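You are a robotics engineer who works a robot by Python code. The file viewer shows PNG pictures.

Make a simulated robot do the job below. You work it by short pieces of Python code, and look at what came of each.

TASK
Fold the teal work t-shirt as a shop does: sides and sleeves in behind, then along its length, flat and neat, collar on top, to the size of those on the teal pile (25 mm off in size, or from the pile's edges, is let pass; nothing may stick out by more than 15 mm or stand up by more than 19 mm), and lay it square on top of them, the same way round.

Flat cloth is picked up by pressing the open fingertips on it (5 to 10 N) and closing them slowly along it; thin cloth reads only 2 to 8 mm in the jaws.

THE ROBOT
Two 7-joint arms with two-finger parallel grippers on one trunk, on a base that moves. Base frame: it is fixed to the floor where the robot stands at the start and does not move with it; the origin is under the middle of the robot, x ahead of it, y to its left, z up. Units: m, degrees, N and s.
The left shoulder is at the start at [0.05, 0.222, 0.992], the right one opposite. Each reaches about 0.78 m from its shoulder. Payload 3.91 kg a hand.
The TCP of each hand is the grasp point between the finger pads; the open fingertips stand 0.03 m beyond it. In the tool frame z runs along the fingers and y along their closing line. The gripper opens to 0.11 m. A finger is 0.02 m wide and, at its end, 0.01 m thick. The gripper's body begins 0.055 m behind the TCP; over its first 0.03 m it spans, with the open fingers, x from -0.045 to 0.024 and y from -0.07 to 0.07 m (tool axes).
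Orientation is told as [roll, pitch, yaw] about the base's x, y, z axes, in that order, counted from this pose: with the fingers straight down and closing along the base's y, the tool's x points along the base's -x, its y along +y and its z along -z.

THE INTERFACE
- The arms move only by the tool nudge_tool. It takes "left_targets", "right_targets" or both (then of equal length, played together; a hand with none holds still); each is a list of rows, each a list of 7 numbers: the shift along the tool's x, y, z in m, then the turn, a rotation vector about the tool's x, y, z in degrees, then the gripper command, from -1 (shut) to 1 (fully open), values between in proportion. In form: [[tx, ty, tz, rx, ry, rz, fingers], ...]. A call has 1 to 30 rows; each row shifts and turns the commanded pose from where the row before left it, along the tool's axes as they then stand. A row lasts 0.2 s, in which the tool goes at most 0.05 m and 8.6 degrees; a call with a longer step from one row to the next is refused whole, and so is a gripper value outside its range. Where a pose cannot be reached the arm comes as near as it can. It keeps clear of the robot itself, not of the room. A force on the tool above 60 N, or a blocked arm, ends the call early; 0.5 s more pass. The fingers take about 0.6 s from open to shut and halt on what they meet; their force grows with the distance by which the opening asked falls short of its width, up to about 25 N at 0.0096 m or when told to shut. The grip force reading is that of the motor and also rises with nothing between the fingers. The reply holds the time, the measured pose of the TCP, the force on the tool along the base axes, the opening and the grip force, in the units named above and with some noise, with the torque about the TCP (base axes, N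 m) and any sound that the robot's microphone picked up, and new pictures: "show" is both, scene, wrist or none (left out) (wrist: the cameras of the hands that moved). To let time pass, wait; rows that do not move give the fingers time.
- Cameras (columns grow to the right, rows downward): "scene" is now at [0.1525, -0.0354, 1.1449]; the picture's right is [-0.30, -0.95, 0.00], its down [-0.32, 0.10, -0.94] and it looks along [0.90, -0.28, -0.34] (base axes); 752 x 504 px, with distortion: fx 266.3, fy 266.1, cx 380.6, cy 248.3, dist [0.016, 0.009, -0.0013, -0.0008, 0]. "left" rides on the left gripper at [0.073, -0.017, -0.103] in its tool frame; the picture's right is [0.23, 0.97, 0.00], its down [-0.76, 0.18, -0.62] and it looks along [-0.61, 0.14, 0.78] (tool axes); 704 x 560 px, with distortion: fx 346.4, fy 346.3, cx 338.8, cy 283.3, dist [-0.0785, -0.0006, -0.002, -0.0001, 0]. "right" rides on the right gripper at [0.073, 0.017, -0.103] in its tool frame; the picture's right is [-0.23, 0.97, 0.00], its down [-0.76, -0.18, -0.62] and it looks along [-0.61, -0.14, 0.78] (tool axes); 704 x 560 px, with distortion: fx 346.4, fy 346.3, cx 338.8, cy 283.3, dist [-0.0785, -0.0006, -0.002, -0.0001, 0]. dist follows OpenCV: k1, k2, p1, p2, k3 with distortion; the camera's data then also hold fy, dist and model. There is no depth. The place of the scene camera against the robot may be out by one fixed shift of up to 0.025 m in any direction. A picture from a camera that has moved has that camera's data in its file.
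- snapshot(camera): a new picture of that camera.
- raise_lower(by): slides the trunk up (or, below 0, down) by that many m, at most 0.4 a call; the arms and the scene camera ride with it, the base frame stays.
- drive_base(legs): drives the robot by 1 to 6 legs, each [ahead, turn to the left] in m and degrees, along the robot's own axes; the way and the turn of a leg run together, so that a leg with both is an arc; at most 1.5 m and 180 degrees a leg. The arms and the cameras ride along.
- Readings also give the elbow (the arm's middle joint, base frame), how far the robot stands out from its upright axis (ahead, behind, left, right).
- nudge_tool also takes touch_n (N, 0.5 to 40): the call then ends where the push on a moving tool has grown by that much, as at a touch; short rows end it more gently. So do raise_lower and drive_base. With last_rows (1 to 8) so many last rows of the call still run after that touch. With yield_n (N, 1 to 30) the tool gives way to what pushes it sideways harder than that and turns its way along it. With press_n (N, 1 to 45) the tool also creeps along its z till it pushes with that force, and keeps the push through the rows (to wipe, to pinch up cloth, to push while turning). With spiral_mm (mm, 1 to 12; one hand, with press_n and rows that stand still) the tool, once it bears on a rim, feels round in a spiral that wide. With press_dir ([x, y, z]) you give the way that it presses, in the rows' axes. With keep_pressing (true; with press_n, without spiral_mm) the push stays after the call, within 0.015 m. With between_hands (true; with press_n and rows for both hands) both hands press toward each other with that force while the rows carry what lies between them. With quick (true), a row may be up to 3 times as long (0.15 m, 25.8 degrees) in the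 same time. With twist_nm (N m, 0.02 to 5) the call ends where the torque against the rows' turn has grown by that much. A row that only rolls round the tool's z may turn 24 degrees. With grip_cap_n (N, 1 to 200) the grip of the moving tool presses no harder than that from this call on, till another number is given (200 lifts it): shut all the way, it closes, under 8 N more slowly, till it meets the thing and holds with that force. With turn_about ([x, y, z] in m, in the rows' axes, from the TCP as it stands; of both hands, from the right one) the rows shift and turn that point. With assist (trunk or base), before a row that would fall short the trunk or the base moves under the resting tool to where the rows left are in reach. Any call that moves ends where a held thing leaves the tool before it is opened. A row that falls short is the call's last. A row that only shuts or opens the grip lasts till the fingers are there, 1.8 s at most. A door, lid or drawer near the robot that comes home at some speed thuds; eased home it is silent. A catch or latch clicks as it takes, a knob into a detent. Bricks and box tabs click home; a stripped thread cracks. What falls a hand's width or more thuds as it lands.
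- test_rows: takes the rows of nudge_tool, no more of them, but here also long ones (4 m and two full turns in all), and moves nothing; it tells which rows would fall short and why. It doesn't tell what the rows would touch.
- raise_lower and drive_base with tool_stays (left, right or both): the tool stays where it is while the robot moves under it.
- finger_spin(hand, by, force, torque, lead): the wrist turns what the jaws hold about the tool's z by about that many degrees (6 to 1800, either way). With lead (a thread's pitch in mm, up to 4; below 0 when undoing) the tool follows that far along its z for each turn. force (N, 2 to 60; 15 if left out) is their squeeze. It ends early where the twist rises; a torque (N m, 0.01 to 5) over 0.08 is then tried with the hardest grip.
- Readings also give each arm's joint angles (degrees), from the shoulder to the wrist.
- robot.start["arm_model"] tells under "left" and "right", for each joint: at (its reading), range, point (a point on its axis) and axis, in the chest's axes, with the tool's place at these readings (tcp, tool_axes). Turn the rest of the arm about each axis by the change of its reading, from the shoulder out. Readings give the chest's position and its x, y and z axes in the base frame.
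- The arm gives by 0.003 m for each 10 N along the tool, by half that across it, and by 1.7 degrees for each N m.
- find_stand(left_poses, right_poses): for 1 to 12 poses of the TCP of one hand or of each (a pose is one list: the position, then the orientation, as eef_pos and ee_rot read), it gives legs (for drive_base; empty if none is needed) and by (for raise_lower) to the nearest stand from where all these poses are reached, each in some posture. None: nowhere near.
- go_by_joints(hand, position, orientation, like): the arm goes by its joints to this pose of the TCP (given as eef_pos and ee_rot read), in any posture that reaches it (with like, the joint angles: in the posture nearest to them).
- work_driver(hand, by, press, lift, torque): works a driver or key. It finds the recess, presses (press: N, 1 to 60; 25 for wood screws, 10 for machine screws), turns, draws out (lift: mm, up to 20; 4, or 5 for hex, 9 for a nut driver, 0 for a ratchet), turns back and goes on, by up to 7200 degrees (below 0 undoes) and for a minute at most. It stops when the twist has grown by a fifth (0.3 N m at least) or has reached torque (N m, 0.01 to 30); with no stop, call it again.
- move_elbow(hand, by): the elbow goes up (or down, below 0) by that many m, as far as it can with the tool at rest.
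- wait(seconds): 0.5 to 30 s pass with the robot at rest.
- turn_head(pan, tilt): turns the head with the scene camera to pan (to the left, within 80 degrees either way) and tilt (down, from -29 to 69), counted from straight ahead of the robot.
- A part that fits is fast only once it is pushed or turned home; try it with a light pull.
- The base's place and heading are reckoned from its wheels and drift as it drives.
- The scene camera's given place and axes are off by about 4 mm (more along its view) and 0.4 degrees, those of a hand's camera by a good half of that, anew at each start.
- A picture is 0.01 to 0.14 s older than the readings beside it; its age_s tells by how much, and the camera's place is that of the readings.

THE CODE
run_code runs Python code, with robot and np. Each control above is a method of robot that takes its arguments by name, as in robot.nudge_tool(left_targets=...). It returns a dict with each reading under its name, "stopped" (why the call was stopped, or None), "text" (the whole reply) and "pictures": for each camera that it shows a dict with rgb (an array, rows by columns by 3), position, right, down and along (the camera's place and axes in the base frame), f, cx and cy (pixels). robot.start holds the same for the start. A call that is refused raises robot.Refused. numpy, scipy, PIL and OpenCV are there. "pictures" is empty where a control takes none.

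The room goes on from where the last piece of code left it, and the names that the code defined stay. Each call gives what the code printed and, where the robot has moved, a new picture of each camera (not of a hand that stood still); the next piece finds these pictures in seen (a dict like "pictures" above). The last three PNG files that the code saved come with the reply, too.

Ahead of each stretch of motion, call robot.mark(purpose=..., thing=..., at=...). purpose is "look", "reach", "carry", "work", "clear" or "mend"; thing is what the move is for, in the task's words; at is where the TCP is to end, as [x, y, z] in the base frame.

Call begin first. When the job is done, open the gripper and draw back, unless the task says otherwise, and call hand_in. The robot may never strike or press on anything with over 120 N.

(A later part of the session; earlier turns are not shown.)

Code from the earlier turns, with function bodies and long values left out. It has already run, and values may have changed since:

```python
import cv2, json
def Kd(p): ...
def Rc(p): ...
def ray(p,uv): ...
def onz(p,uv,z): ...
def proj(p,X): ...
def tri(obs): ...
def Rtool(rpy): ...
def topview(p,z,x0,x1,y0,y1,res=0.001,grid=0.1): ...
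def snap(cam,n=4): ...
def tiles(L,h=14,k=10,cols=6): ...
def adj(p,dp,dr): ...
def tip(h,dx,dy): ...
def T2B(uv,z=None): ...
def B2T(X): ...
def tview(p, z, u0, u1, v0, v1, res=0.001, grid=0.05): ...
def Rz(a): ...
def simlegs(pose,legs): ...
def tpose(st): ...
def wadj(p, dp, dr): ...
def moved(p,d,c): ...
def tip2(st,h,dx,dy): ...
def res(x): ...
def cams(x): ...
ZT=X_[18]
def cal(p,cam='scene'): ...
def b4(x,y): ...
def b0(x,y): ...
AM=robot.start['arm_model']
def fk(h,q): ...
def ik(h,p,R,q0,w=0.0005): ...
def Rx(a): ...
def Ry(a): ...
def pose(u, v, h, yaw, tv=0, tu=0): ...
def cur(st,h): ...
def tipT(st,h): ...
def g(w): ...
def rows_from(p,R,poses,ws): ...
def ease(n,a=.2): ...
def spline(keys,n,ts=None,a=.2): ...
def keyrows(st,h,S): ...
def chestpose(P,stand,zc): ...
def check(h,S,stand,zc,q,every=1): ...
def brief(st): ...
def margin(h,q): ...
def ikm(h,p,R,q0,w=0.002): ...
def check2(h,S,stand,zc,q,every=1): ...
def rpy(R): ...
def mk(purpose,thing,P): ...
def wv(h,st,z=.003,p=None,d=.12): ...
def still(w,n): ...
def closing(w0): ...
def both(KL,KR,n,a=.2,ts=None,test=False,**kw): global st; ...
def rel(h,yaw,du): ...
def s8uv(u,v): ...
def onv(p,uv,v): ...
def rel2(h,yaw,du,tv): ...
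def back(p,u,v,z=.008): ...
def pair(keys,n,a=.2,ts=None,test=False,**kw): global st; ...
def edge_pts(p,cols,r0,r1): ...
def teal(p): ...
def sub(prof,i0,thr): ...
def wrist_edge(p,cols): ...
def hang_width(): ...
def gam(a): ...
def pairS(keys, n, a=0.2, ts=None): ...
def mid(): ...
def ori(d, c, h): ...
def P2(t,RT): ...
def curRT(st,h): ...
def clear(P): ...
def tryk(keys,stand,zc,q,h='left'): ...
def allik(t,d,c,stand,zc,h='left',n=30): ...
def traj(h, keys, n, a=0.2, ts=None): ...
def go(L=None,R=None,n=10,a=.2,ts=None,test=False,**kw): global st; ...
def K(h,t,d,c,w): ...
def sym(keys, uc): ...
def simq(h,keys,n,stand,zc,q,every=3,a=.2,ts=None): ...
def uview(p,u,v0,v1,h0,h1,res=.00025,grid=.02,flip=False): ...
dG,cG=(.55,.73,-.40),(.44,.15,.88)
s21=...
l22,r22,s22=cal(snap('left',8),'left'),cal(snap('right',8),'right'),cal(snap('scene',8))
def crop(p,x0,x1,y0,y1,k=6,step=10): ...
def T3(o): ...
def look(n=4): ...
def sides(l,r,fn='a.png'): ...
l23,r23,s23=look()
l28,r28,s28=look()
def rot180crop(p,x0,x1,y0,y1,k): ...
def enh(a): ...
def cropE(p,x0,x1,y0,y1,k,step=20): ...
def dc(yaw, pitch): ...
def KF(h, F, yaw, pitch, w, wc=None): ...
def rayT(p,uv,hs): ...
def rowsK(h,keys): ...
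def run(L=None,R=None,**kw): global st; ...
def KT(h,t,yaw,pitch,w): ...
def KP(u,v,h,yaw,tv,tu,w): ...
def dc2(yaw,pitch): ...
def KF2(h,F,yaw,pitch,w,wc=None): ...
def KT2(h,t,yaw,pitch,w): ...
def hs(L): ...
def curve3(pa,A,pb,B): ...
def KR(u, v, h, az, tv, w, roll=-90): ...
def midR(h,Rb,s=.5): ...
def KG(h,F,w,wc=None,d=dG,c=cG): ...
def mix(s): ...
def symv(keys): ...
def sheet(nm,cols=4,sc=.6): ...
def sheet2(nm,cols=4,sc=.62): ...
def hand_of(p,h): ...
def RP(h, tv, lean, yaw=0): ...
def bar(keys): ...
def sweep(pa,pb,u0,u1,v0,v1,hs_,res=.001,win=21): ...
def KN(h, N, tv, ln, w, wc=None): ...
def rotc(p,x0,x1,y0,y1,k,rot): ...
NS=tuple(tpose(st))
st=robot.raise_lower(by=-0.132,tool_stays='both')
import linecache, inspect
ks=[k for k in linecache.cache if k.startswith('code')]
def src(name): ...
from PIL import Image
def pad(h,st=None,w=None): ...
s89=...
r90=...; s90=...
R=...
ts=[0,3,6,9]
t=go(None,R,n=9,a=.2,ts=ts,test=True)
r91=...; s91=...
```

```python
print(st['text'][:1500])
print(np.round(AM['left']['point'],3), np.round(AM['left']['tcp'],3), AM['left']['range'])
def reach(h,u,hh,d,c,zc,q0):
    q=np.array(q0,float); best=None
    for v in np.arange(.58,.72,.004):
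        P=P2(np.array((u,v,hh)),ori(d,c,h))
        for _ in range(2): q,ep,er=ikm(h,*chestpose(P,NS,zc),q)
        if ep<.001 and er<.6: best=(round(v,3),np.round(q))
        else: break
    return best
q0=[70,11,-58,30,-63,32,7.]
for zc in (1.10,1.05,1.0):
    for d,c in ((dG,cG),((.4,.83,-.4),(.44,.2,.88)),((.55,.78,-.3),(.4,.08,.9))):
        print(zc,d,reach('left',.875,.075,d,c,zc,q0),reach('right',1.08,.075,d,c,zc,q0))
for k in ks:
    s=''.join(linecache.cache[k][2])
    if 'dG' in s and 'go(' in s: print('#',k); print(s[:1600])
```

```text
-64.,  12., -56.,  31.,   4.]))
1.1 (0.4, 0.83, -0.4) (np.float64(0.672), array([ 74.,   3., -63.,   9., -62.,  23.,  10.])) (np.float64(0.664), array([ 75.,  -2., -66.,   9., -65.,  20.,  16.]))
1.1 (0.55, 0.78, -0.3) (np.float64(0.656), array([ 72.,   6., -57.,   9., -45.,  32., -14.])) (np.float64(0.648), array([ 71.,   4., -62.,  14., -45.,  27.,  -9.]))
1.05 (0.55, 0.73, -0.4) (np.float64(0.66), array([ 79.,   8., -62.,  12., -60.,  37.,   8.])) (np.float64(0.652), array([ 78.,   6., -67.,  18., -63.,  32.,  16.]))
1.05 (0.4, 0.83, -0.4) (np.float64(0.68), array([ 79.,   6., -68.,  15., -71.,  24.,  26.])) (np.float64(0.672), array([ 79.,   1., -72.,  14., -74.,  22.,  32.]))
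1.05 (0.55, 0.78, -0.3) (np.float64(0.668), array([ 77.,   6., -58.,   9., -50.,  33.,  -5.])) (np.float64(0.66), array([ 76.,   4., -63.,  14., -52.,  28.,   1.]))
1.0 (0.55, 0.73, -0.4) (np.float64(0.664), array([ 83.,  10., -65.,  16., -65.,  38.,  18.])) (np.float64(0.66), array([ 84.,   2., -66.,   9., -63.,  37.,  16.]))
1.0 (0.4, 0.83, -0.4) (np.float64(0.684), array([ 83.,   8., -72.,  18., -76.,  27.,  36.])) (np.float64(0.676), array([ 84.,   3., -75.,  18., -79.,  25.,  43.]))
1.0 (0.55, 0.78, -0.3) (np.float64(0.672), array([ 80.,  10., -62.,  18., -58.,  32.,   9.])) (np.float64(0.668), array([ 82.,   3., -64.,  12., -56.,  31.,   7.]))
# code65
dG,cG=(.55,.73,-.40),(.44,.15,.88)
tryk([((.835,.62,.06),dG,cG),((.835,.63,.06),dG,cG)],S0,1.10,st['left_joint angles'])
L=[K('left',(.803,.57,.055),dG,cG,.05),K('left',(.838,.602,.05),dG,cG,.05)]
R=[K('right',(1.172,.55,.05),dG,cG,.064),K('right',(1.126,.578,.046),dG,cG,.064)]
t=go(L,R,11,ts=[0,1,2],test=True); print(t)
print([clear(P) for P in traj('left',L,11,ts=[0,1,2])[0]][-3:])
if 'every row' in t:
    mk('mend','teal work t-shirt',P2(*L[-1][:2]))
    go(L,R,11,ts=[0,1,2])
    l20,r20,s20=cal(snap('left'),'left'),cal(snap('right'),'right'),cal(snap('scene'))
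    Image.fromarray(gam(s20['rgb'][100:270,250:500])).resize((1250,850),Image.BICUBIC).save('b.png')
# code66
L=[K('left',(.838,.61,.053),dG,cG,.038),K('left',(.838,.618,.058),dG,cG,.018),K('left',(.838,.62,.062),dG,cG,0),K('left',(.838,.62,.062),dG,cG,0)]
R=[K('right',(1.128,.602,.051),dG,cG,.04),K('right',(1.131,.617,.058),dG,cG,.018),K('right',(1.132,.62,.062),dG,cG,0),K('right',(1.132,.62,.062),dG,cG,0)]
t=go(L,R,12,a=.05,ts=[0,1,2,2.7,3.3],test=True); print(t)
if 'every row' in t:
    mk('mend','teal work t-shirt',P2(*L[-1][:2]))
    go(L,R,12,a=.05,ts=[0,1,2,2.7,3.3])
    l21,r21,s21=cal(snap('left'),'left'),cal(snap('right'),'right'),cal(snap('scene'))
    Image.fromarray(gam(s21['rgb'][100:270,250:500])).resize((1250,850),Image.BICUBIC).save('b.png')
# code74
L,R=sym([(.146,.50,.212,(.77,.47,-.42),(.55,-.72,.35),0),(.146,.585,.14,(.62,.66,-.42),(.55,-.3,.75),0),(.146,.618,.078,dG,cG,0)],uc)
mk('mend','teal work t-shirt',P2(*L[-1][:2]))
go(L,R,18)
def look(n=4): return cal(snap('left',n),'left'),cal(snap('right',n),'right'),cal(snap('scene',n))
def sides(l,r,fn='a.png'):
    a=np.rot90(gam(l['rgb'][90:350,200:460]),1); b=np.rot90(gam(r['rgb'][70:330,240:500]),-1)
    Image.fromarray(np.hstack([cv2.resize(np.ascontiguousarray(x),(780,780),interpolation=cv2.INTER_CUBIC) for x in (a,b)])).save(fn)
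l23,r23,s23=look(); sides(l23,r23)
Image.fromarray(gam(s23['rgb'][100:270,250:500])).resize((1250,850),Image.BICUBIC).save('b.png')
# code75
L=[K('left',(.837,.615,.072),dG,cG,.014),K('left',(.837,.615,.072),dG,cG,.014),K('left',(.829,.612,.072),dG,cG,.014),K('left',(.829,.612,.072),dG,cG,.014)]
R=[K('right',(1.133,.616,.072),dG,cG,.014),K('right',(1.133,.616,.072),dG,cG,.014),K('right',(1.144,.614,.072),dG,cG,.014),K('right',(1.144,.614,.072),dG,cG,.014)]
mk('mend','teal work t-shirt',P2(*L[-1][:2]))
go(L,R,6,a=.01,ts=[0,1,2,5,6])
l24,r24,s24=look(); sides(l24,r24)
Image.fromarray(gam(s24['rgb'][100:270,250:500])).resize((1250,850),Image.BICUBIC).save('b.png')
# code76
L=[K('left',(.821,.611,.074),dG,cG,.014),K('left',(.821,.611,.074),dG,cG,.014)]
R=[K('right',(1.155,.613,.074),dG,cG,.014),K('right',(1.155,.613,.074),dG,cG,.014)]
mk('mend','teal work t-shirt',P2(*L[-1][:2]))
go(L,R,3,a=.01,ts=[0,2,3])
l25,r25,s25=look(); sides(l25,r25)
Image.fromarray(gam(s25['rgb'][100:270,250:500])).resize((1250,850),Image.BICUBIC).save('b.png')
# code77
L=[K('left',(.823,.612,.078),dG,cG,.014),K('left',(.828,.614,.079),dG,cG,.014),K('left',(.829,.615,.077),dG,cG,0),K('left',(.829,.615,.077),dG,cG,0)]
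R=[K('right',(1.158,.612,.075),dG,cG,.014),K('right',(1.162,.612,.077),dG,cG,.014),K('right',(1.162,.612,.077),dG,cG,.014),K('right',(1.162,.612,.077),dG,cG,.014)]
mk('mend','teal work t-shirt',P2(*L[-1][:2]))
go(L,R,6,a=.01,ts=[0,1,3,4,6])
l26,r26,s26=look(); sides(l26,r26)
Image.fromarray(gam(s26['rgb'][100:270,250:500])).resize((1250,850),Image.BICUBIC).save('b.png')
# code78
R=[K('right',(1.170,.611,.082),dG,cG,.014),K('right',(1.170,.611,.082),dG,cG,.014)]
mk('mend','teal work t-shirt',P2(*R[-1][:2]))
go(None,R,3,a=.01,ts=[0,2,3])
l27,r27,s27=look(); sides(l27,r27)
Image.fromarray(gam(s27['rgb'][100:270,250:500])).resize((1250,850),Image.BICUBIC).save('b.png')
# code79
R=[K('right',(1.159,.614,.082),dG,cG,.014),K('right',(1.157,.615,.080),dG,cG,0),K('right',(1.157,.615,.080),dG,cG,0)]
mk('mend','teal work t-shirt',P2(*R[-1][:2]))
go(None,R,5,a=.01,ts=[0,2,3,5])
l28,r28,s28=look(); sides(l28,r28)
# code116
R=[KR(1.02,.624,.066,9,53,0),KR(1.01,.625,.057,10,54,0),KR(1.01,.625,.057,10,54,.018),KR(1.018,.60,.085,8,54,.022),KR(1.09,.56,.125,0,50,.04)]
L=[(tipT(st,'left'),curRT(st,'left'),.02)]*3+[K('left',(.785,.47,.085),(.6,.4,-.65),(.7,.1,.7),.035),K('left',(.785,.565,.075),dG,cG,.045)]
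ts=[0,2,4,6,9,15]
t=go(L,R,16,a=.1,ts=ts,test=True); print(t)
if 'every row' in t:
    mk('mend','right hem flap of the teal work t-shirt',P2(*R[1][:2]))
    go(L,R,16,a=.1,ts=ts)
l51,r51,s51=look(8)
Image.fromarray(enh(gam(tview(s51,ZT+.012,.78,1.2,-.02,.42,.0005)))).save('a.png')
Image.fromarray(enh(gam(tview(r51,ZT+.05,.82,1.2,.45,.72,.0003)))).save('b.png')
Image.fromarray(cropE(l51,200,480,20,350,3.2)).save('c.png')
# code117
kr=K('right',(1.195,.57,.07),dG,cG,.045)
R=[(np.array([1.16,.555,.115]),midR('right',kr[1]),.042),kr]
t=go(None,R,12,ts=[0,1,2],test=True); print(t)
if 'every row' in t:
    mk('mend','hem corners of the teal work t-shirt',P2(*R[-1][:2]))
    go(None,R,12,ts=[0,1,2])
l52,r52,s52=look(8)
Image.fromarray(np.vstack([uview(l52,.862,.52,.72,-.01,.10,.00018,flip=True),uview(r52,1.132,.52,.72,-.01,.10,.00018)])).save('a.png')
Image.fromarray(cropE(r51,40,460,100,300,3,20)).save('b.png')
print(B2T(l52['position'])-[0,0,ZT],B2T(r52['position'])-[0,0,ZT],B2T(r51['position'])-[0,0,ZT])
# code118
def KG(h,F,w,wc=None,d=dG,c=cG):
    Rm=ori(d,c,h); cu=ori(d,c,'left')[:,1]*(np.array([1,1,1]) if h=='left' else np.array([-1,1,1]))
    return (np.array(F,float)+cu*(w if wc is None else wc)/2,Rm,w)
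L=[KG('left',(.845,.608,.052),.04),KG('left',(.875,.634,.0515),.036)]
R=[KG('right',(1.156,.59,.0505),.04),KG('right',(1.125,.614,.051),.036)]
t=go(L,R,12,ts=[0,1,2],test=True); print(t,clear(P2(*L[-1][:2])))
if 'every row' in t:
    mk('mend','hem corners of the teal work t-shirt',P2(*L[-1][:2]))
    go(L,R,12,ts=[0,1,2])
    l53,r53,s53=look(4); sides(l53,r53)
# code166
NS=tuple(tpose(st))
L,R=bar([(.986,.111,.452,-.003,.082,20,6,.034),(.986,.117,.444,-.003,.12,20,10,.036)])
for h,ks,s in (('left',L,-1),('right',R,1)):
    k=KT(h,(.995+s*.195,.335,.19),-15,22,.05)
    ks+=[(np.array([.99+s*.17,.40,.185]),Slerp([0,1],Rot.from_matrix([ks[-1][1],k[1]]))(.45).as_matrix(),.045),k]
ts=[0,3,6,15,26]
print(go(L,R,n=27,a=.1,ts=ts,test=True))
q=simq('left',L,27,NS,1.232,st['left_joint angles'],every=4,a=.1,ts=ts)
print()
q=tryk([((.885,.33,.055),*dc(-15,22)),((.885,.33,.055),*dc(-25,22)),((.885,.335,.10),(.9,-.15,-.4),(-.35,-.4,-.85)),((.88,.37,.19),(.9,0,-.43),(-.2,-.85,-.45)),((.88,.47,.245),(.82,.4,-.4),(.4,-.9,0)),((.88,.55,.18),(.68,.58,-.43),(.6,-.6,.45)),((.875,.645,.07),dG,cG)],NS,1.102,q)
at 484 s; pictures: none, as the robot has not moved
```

```python
print(st['text'][:1300])
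print(np.round(AM['left']['point'],3), np.round(AM['left']['tcp'],3), AM['left']['range'])
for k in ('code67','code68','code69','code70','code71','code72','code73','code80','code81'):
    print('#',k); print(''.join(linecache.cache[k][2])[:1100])
Image.fromarray(np.vstack([hs([cv2.resize(enh(gam(p['rgb'][100:270,250:500])),(700,476),interpolation=cv2.INTER_CUBIC) for p in pp]) for pp in ((s21,s22),(s23,s28))])).save('b.png')
sides(l23,r23)
```

```text
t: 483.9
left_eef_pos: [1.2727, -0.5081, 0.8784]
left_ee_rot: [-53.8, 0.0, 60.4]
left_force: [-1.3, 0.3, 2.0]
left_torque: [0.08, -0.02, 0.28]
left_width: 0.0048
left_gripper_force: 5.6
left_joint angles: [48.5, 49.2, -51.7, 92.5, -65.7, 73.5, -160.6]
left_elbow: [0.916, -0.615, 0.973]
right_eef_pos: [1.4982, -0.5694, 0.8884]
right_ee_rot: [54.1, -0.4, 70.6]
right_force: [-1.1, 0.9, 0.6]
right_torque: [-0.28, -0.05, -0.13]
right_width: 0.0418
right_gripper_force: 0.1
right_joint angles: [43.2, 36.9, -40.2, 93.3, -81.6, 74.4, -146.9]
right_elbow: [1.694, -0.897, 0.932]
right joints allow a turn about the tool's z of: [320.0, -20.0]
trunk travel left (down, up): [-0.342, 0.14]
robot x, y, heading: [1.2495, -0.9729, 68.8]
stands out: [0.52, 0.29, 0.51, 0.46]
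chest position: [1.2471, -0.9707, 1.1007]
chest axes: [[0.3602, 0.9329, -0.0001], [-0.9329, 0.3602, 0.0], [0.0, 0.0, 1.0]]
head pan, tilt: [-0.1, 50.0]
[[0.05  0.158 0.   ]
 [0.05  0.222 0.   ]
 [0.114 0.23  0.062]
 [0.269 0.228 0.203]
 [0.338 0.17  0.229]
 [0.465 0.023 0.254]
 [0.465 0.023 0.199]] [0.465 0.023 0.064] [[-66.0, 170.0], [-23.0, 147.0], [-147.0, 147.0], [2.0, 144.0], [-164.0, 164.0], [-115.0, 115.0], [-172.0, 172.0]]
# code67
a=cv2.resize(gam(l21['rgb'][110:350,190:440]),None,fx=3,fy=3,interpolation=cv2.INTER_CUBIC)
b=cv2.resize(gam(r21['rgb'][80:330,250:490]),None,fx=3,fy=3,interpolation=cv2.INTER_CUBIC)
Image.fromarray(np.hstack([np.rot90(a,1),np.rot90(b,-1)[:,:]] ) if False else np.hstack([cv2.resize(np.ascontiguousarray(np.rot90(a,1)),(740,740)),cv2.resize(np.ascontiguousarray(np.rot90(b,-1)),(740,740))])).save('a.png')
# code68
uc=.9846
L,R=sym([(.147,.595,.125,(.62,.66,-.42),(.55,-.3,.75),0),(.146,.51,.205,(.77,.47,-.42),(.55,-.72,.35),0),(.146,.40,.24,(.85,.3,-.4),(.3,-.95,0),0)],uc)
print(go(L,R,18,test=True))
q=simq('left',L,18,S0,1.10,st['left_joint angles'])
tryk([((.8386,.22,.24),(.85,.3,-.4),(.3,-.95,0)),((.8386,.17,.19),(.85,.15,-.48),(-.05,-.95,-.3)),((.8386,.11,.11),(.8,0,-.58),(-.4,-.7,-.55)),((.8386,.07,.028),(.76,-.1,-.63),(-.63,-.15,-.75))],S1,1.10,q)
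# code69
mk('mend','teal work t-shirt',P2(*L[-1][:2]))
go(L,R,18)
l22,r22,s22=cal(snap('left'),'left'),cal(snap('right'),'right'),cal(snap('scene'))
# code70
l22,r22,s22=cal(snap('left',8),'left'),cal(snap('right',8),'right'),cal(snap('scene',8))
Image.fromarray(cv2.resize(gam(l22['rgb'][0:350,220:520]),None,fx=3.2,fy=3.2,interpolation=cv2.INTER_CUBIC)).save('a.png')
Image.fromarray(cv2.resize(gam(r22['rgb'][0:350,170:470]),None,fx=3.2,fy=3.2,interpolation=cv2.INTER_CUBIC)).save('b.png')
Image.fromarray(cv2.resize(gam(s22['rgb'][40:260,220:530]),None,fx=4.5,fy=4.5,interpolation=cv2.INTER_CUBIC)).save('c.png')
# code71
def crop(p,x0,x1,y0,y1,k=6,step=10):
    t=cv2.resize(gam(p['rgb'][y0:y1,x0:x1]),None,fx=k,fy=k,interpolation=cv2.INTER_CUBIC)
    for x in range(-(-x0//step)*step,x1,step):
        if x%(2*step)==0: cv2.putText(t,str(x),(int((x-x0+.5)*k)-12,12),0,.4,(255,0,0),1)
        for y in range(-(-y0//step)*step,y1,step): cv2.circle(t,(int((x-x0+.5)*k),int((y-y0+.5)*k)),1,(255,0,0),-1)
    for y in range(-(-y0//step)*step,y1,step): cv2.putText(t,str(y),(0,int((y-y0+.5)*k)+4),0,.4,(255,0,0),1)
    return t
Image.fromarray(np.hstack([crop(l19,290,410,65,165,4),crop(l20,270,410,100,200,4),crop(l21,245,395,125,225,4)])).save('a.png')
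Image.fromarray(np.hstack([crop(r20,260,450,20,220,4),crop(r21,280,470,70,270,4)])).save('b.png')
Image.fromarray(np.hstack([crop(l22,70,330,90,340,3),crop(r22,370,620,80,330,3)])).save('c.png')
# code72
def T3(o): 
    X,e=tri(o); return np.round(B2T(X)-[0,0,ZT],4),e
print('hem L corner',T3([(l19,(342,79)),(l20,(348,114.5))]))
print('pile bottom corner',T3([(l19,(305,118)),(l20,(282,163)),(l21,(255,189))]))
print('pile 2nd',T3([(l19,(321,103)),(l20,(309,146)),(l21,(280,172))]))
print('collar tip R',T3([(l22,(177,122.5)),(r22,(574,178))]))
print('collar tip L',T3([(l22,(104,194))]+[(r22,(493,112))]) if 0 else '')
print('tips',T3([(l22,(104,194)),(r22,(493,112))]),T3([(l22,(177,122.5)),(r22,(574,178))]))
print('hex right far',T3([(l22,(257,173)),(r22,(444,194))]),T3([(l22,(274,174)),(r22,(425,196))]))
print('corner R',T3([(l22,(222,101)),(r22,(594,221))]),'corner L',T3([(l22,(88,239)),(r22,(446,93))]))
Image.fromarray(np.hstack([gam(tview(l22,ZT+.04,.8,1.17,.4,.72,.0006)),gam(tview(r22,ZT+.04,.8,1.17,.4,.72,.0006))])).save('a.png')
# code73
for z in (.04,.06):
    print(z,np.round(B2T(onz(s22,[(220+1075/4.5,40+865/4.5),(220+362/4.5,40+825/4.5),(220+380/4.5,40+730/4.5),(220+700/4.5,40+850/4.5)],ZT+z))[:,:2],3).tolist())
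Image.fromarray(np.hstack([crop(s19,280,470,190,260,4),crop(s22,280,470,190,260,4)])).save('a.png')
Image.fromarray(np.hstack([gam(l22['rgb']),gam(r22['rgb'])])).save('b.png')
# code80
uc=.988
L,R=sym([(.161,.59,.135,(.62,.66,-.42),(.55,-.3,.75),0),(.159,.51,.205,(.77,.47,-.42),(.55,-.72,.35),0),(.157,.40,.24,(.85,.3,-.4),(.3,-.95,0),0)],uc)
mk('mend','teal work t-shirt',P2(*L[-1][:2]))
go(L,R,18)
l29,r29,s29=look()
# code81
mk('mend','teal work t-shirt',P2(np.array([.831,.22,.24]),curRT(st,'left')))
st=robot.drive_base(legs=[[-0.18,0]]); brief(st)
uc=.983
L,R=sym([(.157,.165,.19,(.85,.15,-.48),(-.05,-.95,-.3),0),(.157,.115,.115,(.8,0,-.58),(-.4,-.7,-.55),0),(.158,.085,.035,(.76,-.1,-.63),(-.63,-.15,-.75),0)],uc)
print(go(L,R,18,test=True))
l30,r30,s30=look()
at 484 s; pictures: b.png, a.png
```

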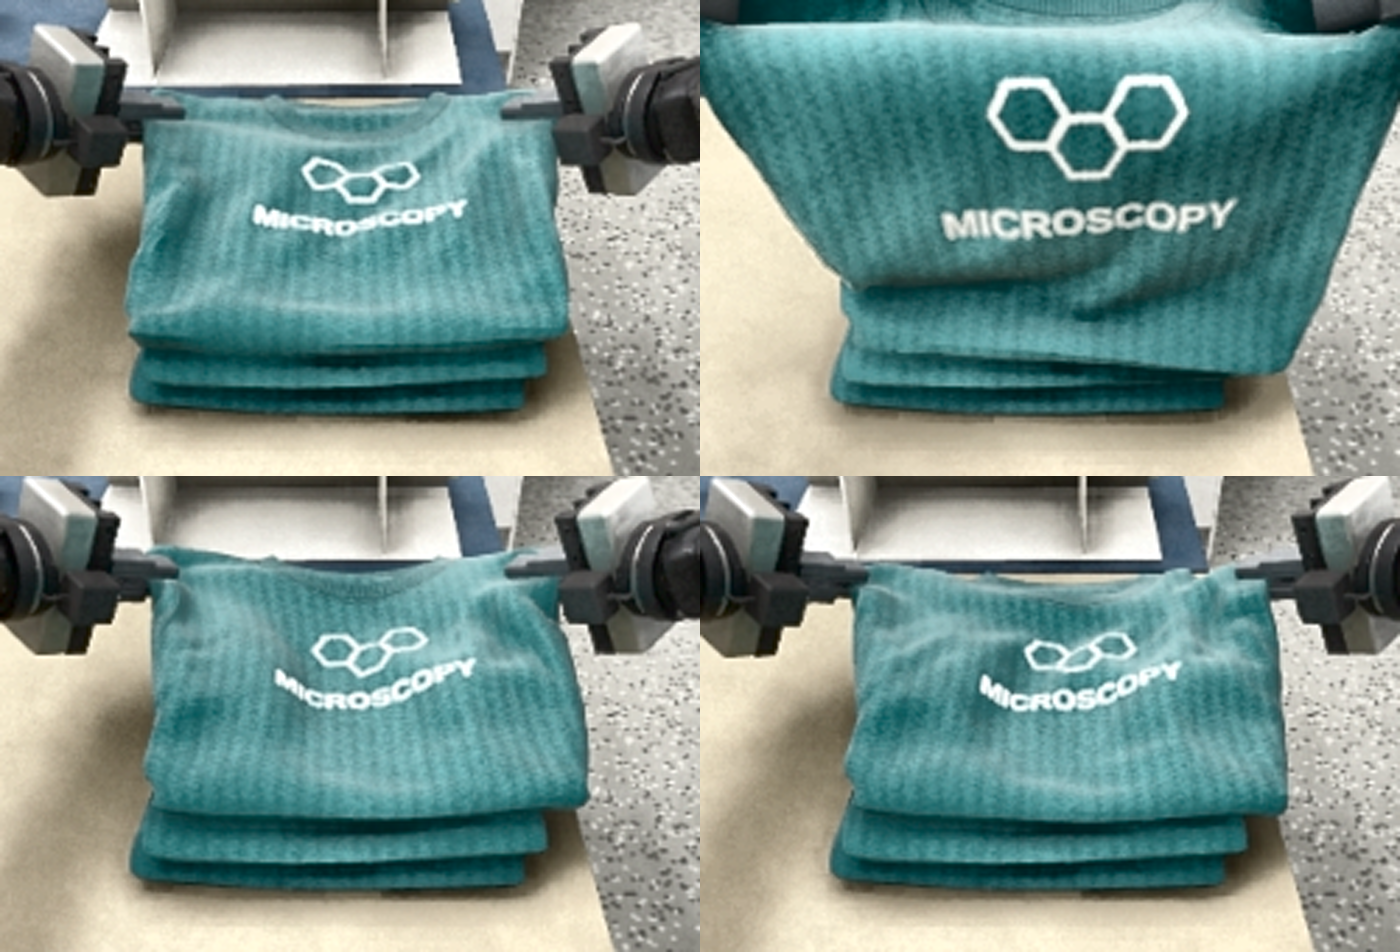

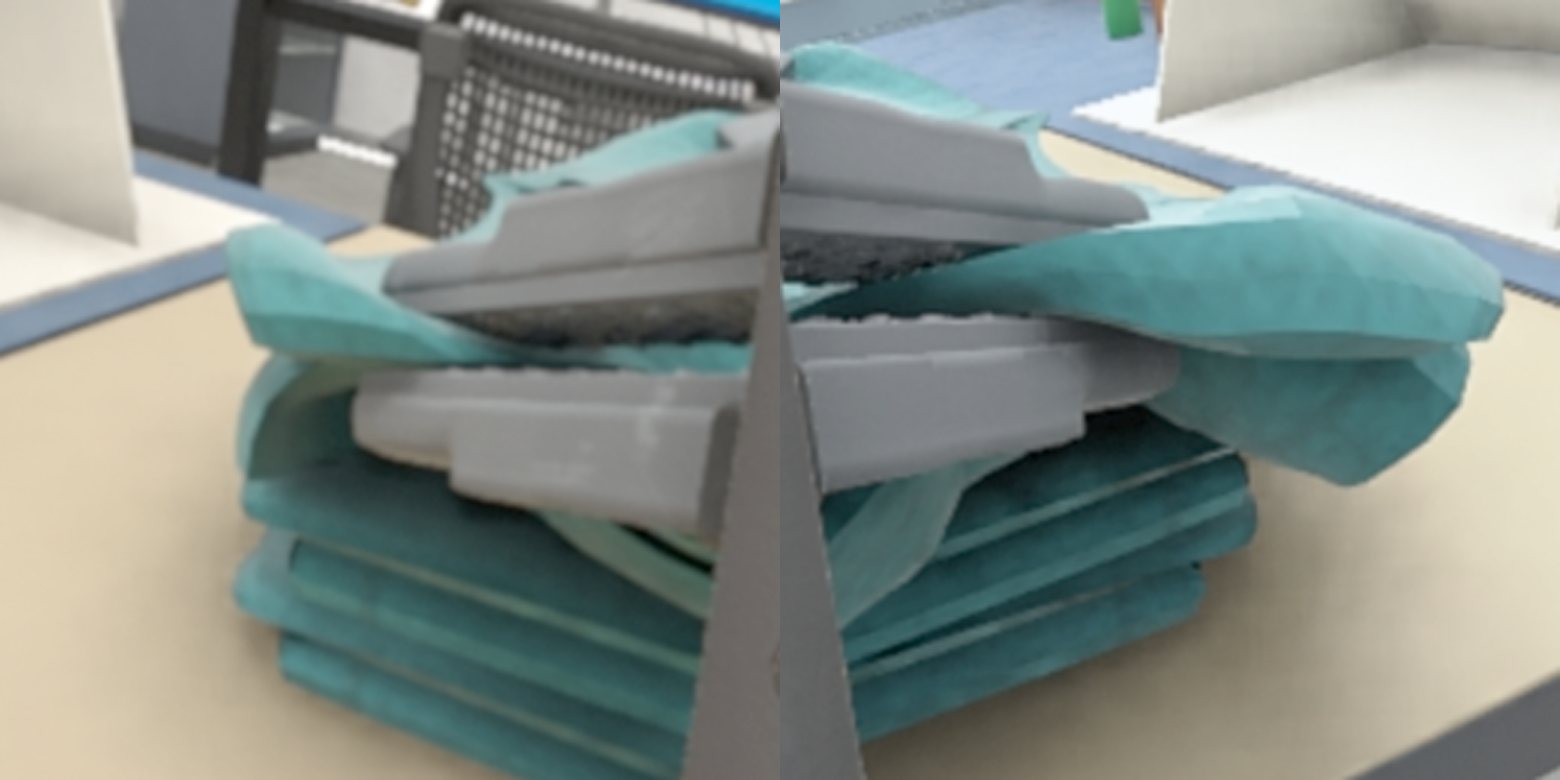

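```python
def dcr(yaw,pitch,roll):
    d,c=dc(yaw,pitch); a=np.radians(yaw); n=np.array([-np.sin(a),np.cos(a),0]); r=np.radians(roll)
    return d,c*np.cos(r)-n*np.sin(r)
def KFr(h,F,yaw,pitch,roll,w,wc=None):
    d,c=dcr(yaw,pitch,roll); m=np.array([1,1,1]) if h=='left' else np.array([-1,1,1])
    return K(h,np.array(F)-c*m*(w if wc is None else wc)/2,d,c,w)
ws=(.04,.04,.037,.033,.029,.023,.017,.012,0,0,0); wc=(.041,.04,.04,.037,.033,.029,.023,.017,.011,.006,.005)
rl=(3,8,14,18,20,20,20,20,20,20,20); yw=(-2,-3,-5,-6,-7,-7,-7,-7,-7,-7,-7)
R=[KFr('right',(1.0747,.331+min(i,5)*.0007,.0555+min(i,5)*.0006),y,36,r,w,c) for i,(w,c,r,y) in enumerate(zip(ws,wc,rl,yw))]
t=robot.test_rows(right_targets=rowsK('right',R))['text']; print(t)
if 'every row' in t:
    mk('reach','right shoulder corner of the teal work t-shirt',P2(*R[-1][:2]))
    run(None,R)
    l92,r92,s92=look(8)
    Image.fromarray(cropE(r92,200,480,130,370,5,10)).save('a.png')
    Image.fromarray(cropE(s92,255,485,125,285,6,10)).save('b.png')
    print(pad('right'))
```

```text
every row is in reach
t 486.4 stopped None stand [ 0.9941 -0.1339 89.1803] chest z 1.1007
left tip [0.8779 0.3059 0.0619] F [-1.1597 -0.3242  1.9   ] w 0.0048 5.4 [48.5, 49.2, -51.7, 92.5, -65.7, 73.5, -160.6]
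right tip [1.0734 0.3352 0.0605] F [-0.9989 -1.3312  2.7   ] w 0.0057 5.9 [45.9, 35.3, -41.9, 85.3, -77.7, 79.7, -136.0]
["right joints allow a turn about the tool's z of: [360.0, -30.0]"]
{1: array([[1.0726, 0.3456, 0.0599],
       [1.0709, 0.3264, 0.0654],
       [1.1048, 0.3495, 0.0833],
       [1.1031, 0.3303, 0.0889]]), -1: array([[1.076 , 0.344 , 0.0556],
       [1.0742, 0.3249, 0.0611],
       [1.1081, 0.3479, 0.079 ],
       [1.1064, 0.3288, 0.0846]])}
at 487 s; pictures: scene, right, a.png, b.png
```

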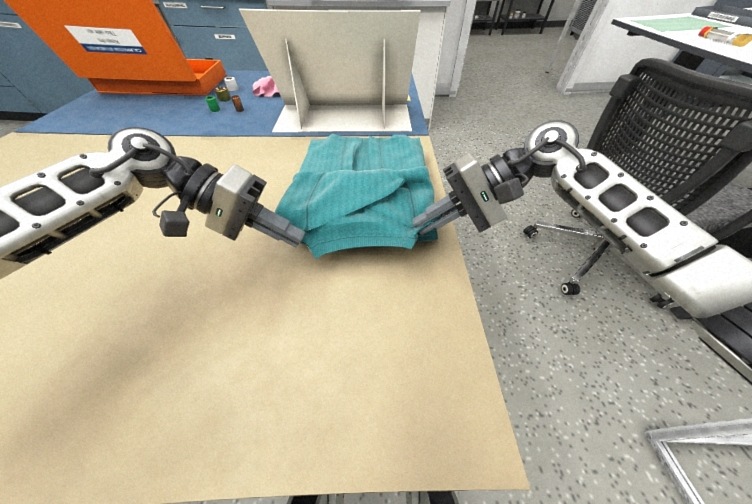

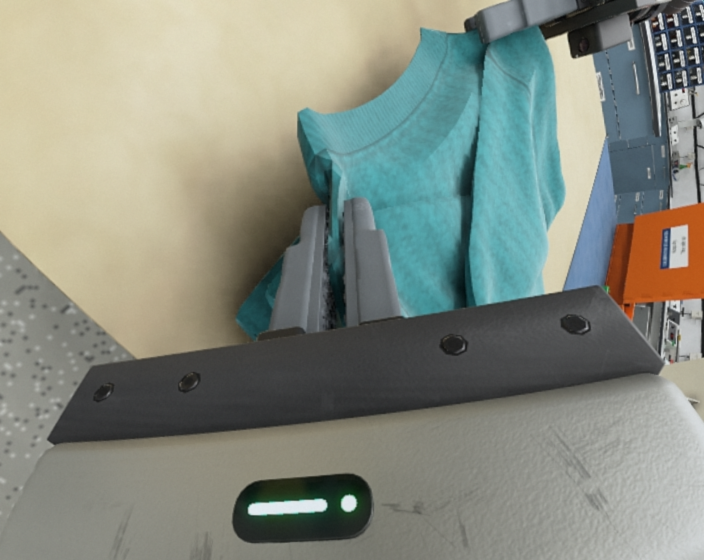

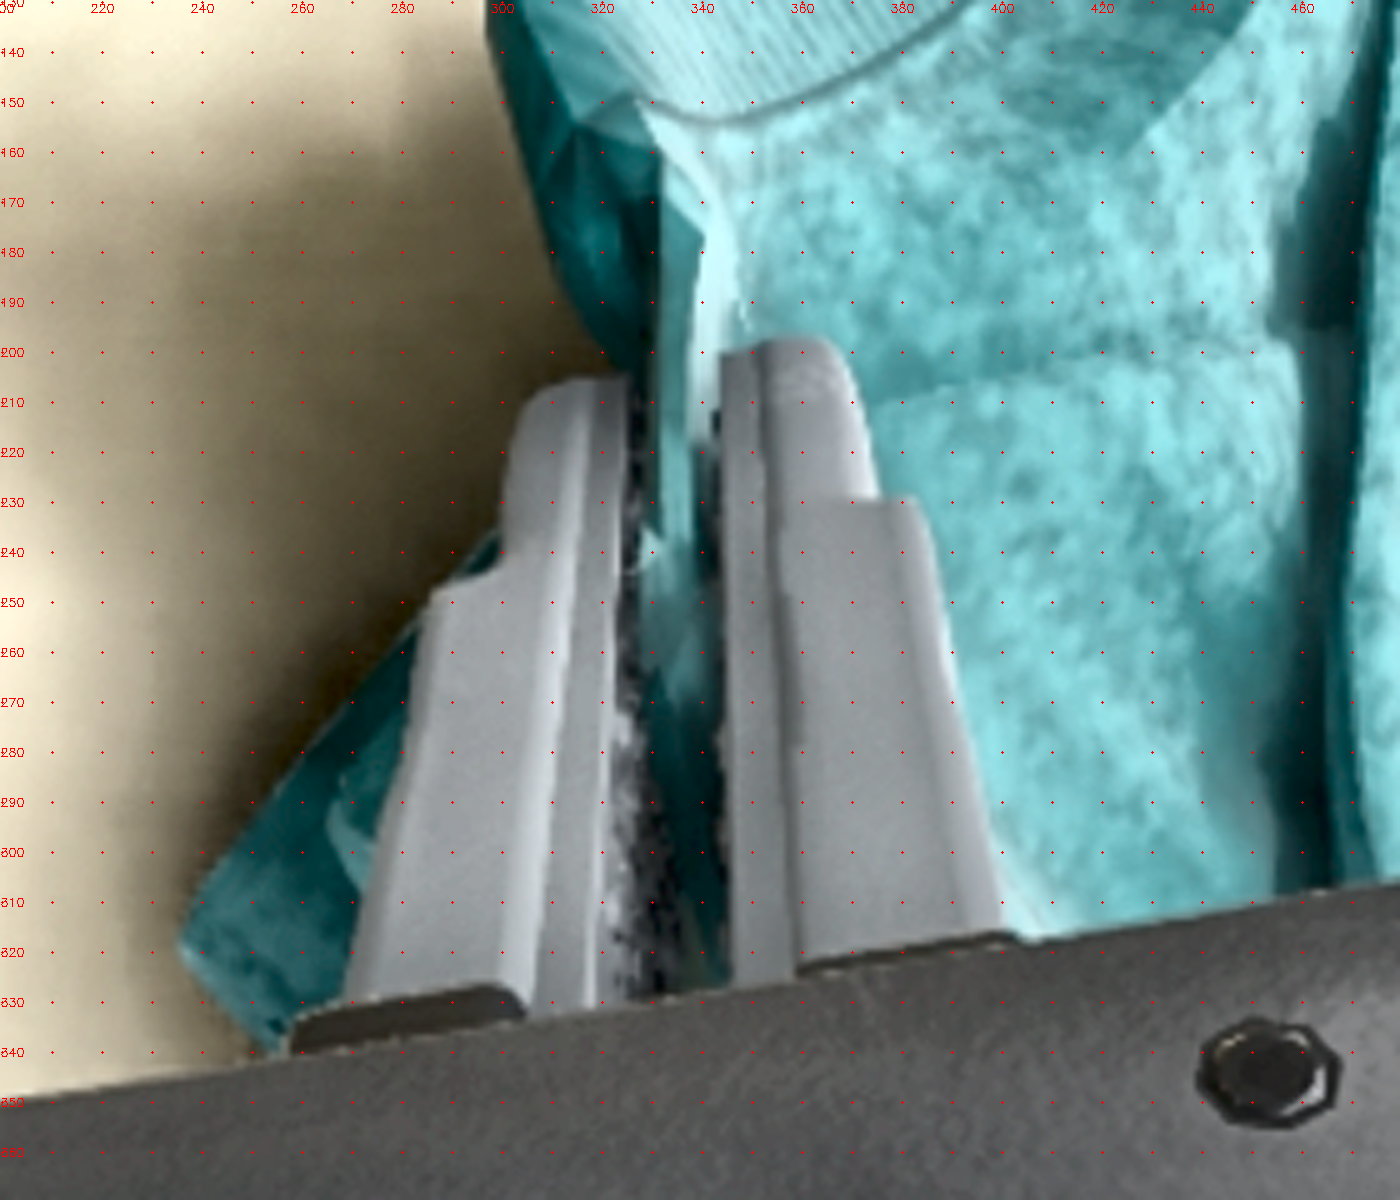

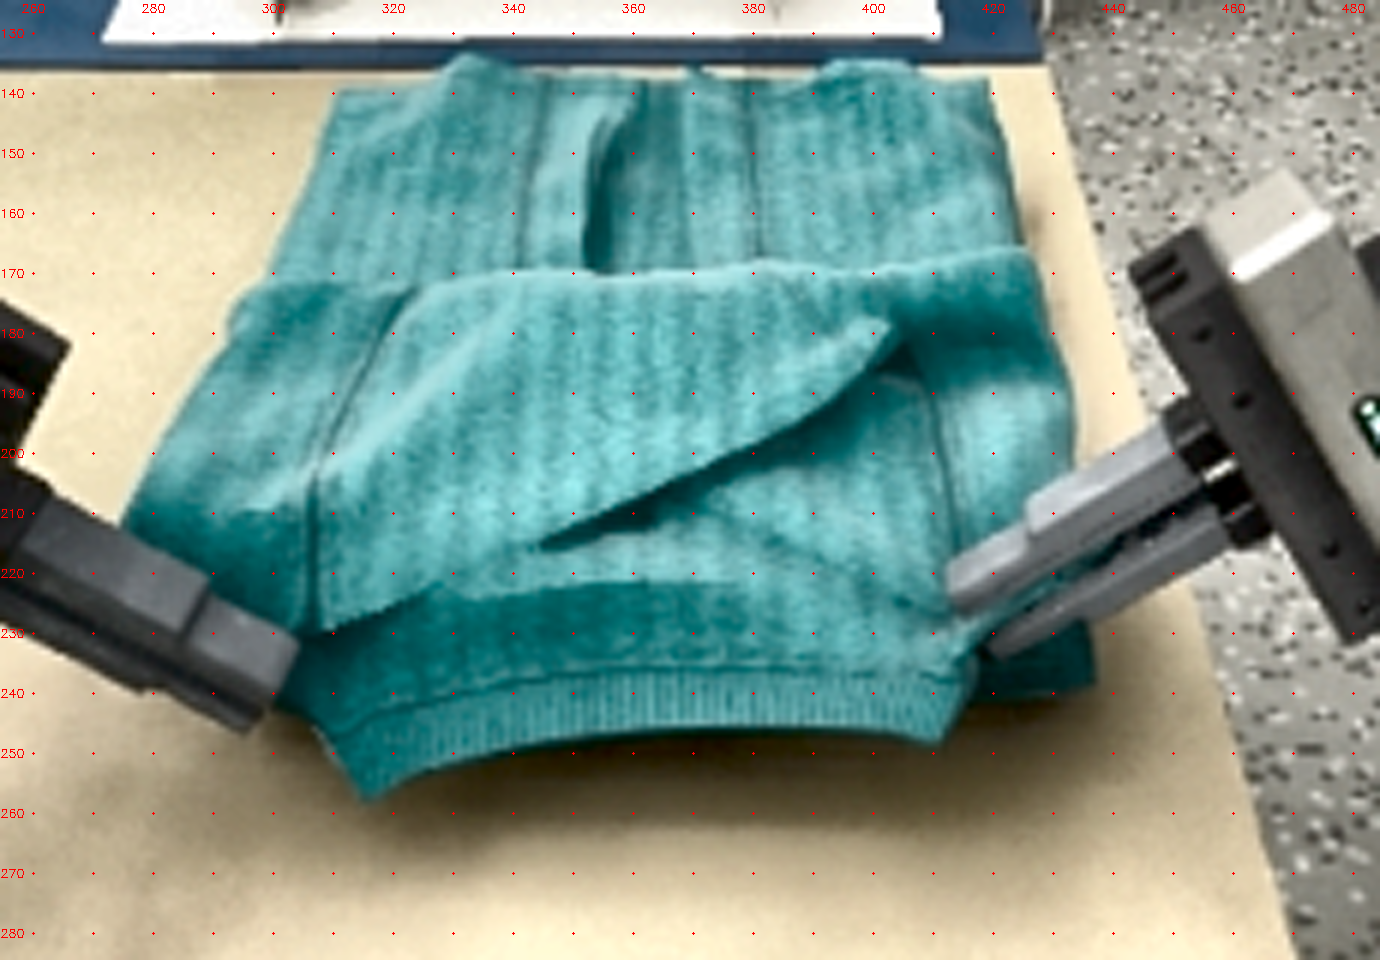

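```python
uc=.977
L,R=symv([(.976,.099,.322,-.014,.115,*dcr(-8,33,25),0),(.976,.099,.365,-.004,.185,*dcr(0,28,58),0),(.977,.099,.455,0,.222,*dcr(22,23,95),0)])
t=go(L,R,n=22,a=.15,test=True); print(t)
q=simq('left',L,22,NS,1.10,st['left_joint angles'],every=4,a=.15)
if 'every row' in t:
    mk('work','shoulder part of the teal work t-shirt',P2(*L[-1][:2]))
    go(L,R,n=22,a=.15)
    l93,r93,s93=look(8)
    Image.fromarray(hs([cropE(l93,60,460,0,350,2,20),cropE(r93,230,630,0,350,2,20)])).save('a.png')
    Image.fromarray(cropE(s93,220,520,40,260,4.5,20)).save('b.png')
```

```text
left_targets max step 0.013 6.1
right_targets max step 0.019 5.4
every row is in reach
0 [  45.   48.  -46.   92.  -68.   77. -158.] 0.0 0.0 0.057 0.119
4 [  51.   50.  -48.   93.  -62.   76. -137.] 0.0 0.0 0.085 0.176
8 [  61.   52.  -56.   91.  -54.   72. -114.] 0.0 0.0 0.125 0.237
12 [ 70.  52. -63.  87. -48.  67. -93.] 0.0 0.0 0.163 0.282
16 [ 72.  52. -64.  85. -49.  58. -70.] 0.0 0.0 0.193 0.306
20 [ 74.  49. -64.  83. -55.  51. -47.] 0.0 0.0 0.209 0.316
21 [ 74.  49. -64.  82. -56.  51. -45.] 0.0 0.0 0.208 0.316
t 492.2 stopped None stand [ 0.9941 -0.1339 89.1803] chest z 1.0993
left tip [0.8769 0.4548 0.2217] F [ 0.0322 -0.9481  0.4   ] w 0.0046 4.2 [71.8, 48.2, -60.6, 83.2, -59.4, 51.4, -43.0]
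right tip [1.0752 0.4549 0.2216] F [0.9963 0.4768 0.5   ] w 0.0053 5.1 [62.5, 36.2, -43.1, 82.5, -77.5, 59.7, -35.2]
["left joints allow a turn about the tool's z of: [130.0, -270.0]", "right joints allow a turn about the tool's z of: [270.0, -130.0]"]
at 493 s; pictures: scene, right, left, a.png, b.png
```

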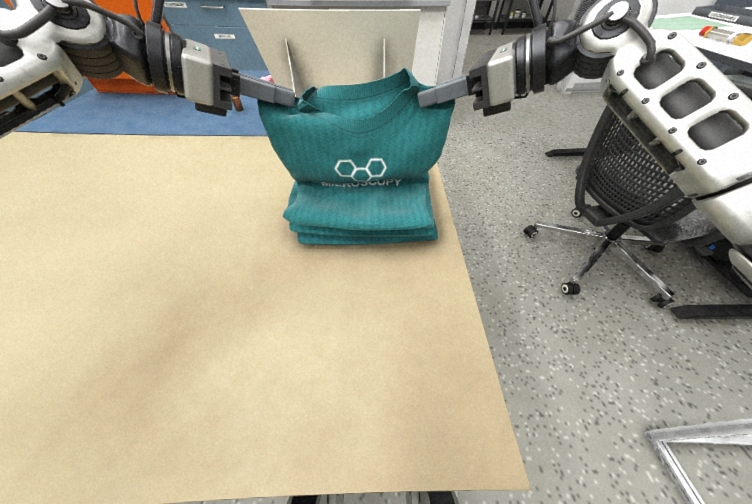

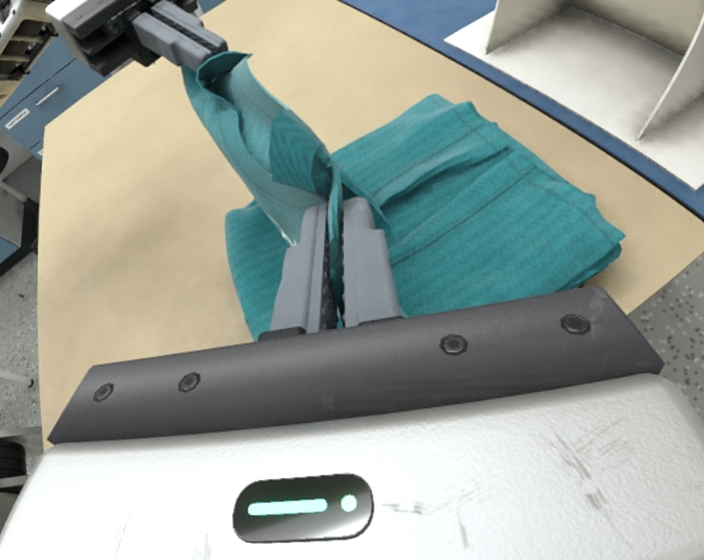

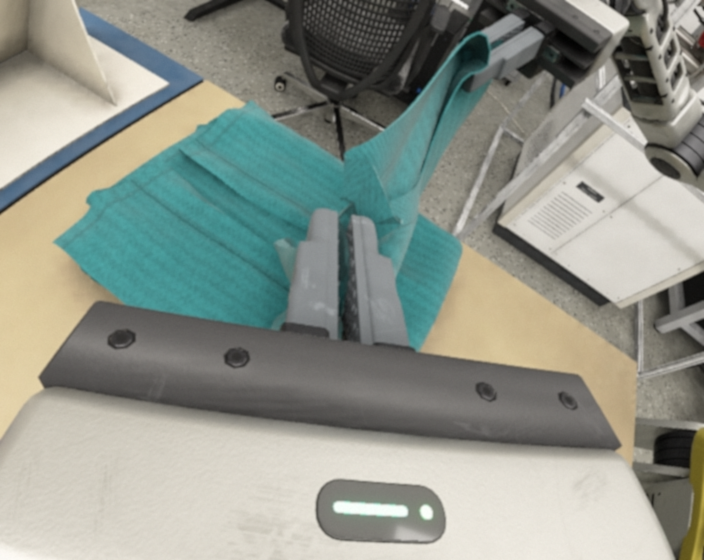

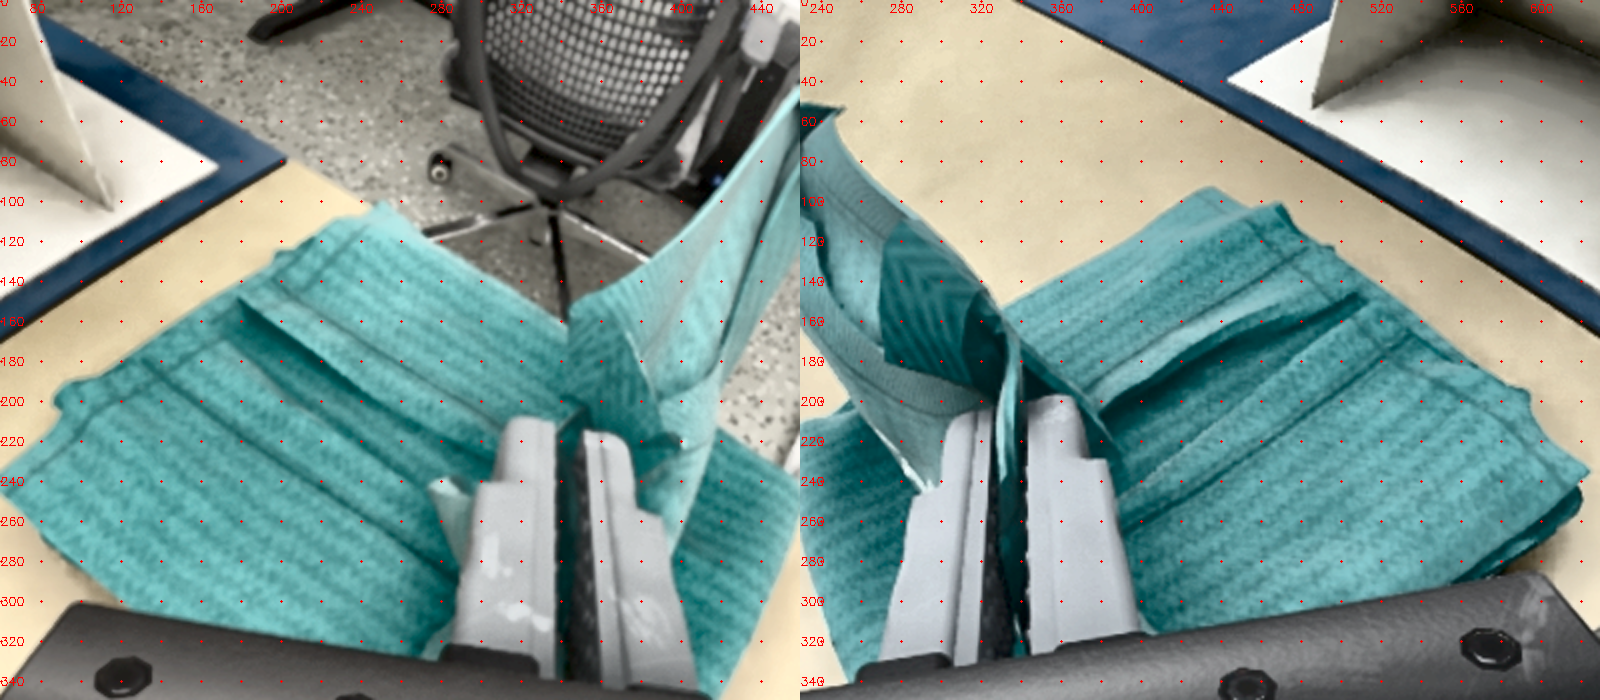

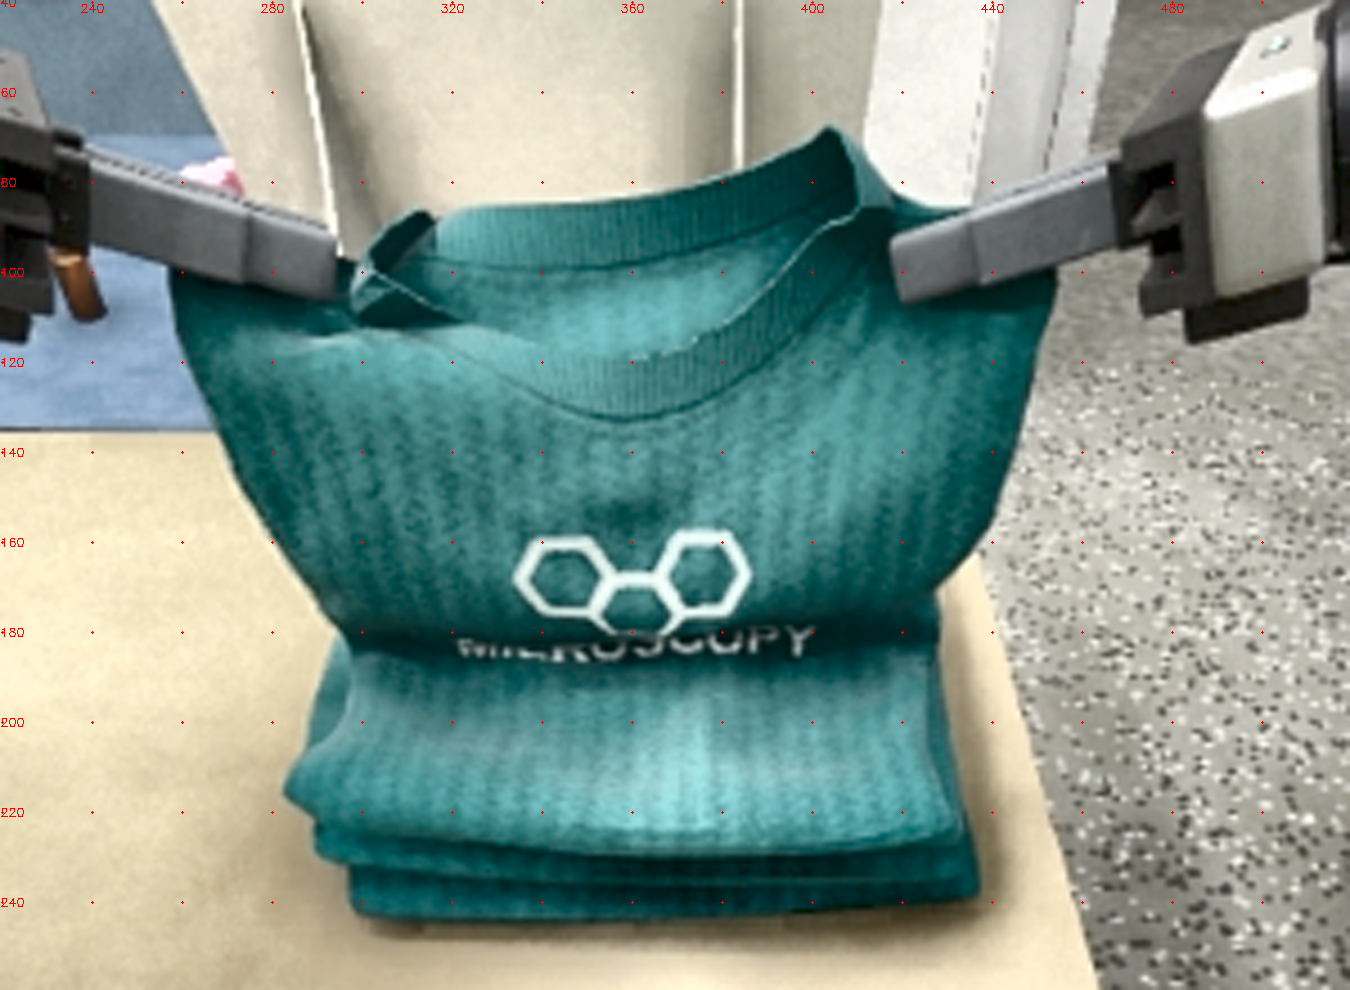

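```python
Image.fromarray(np.hstack([enh(gam(tview(p,ZT+0.052,0.79,1.17,0.28,0.74,res=0.0007,grid=.02))) for p in (l93,s93,r93)])).save('a.png')
Image.fromarray(cropE(s93,270,450,160,255,8,10)).save('b.png')
Image.fromarray(hs([cropE(l93,330,500,20,350,3,20),cropE(r93,170,400,30,350,3,20)])).save('c.png')
```

```text
at 493 s; pictures: a.png, b.png, c.png
```

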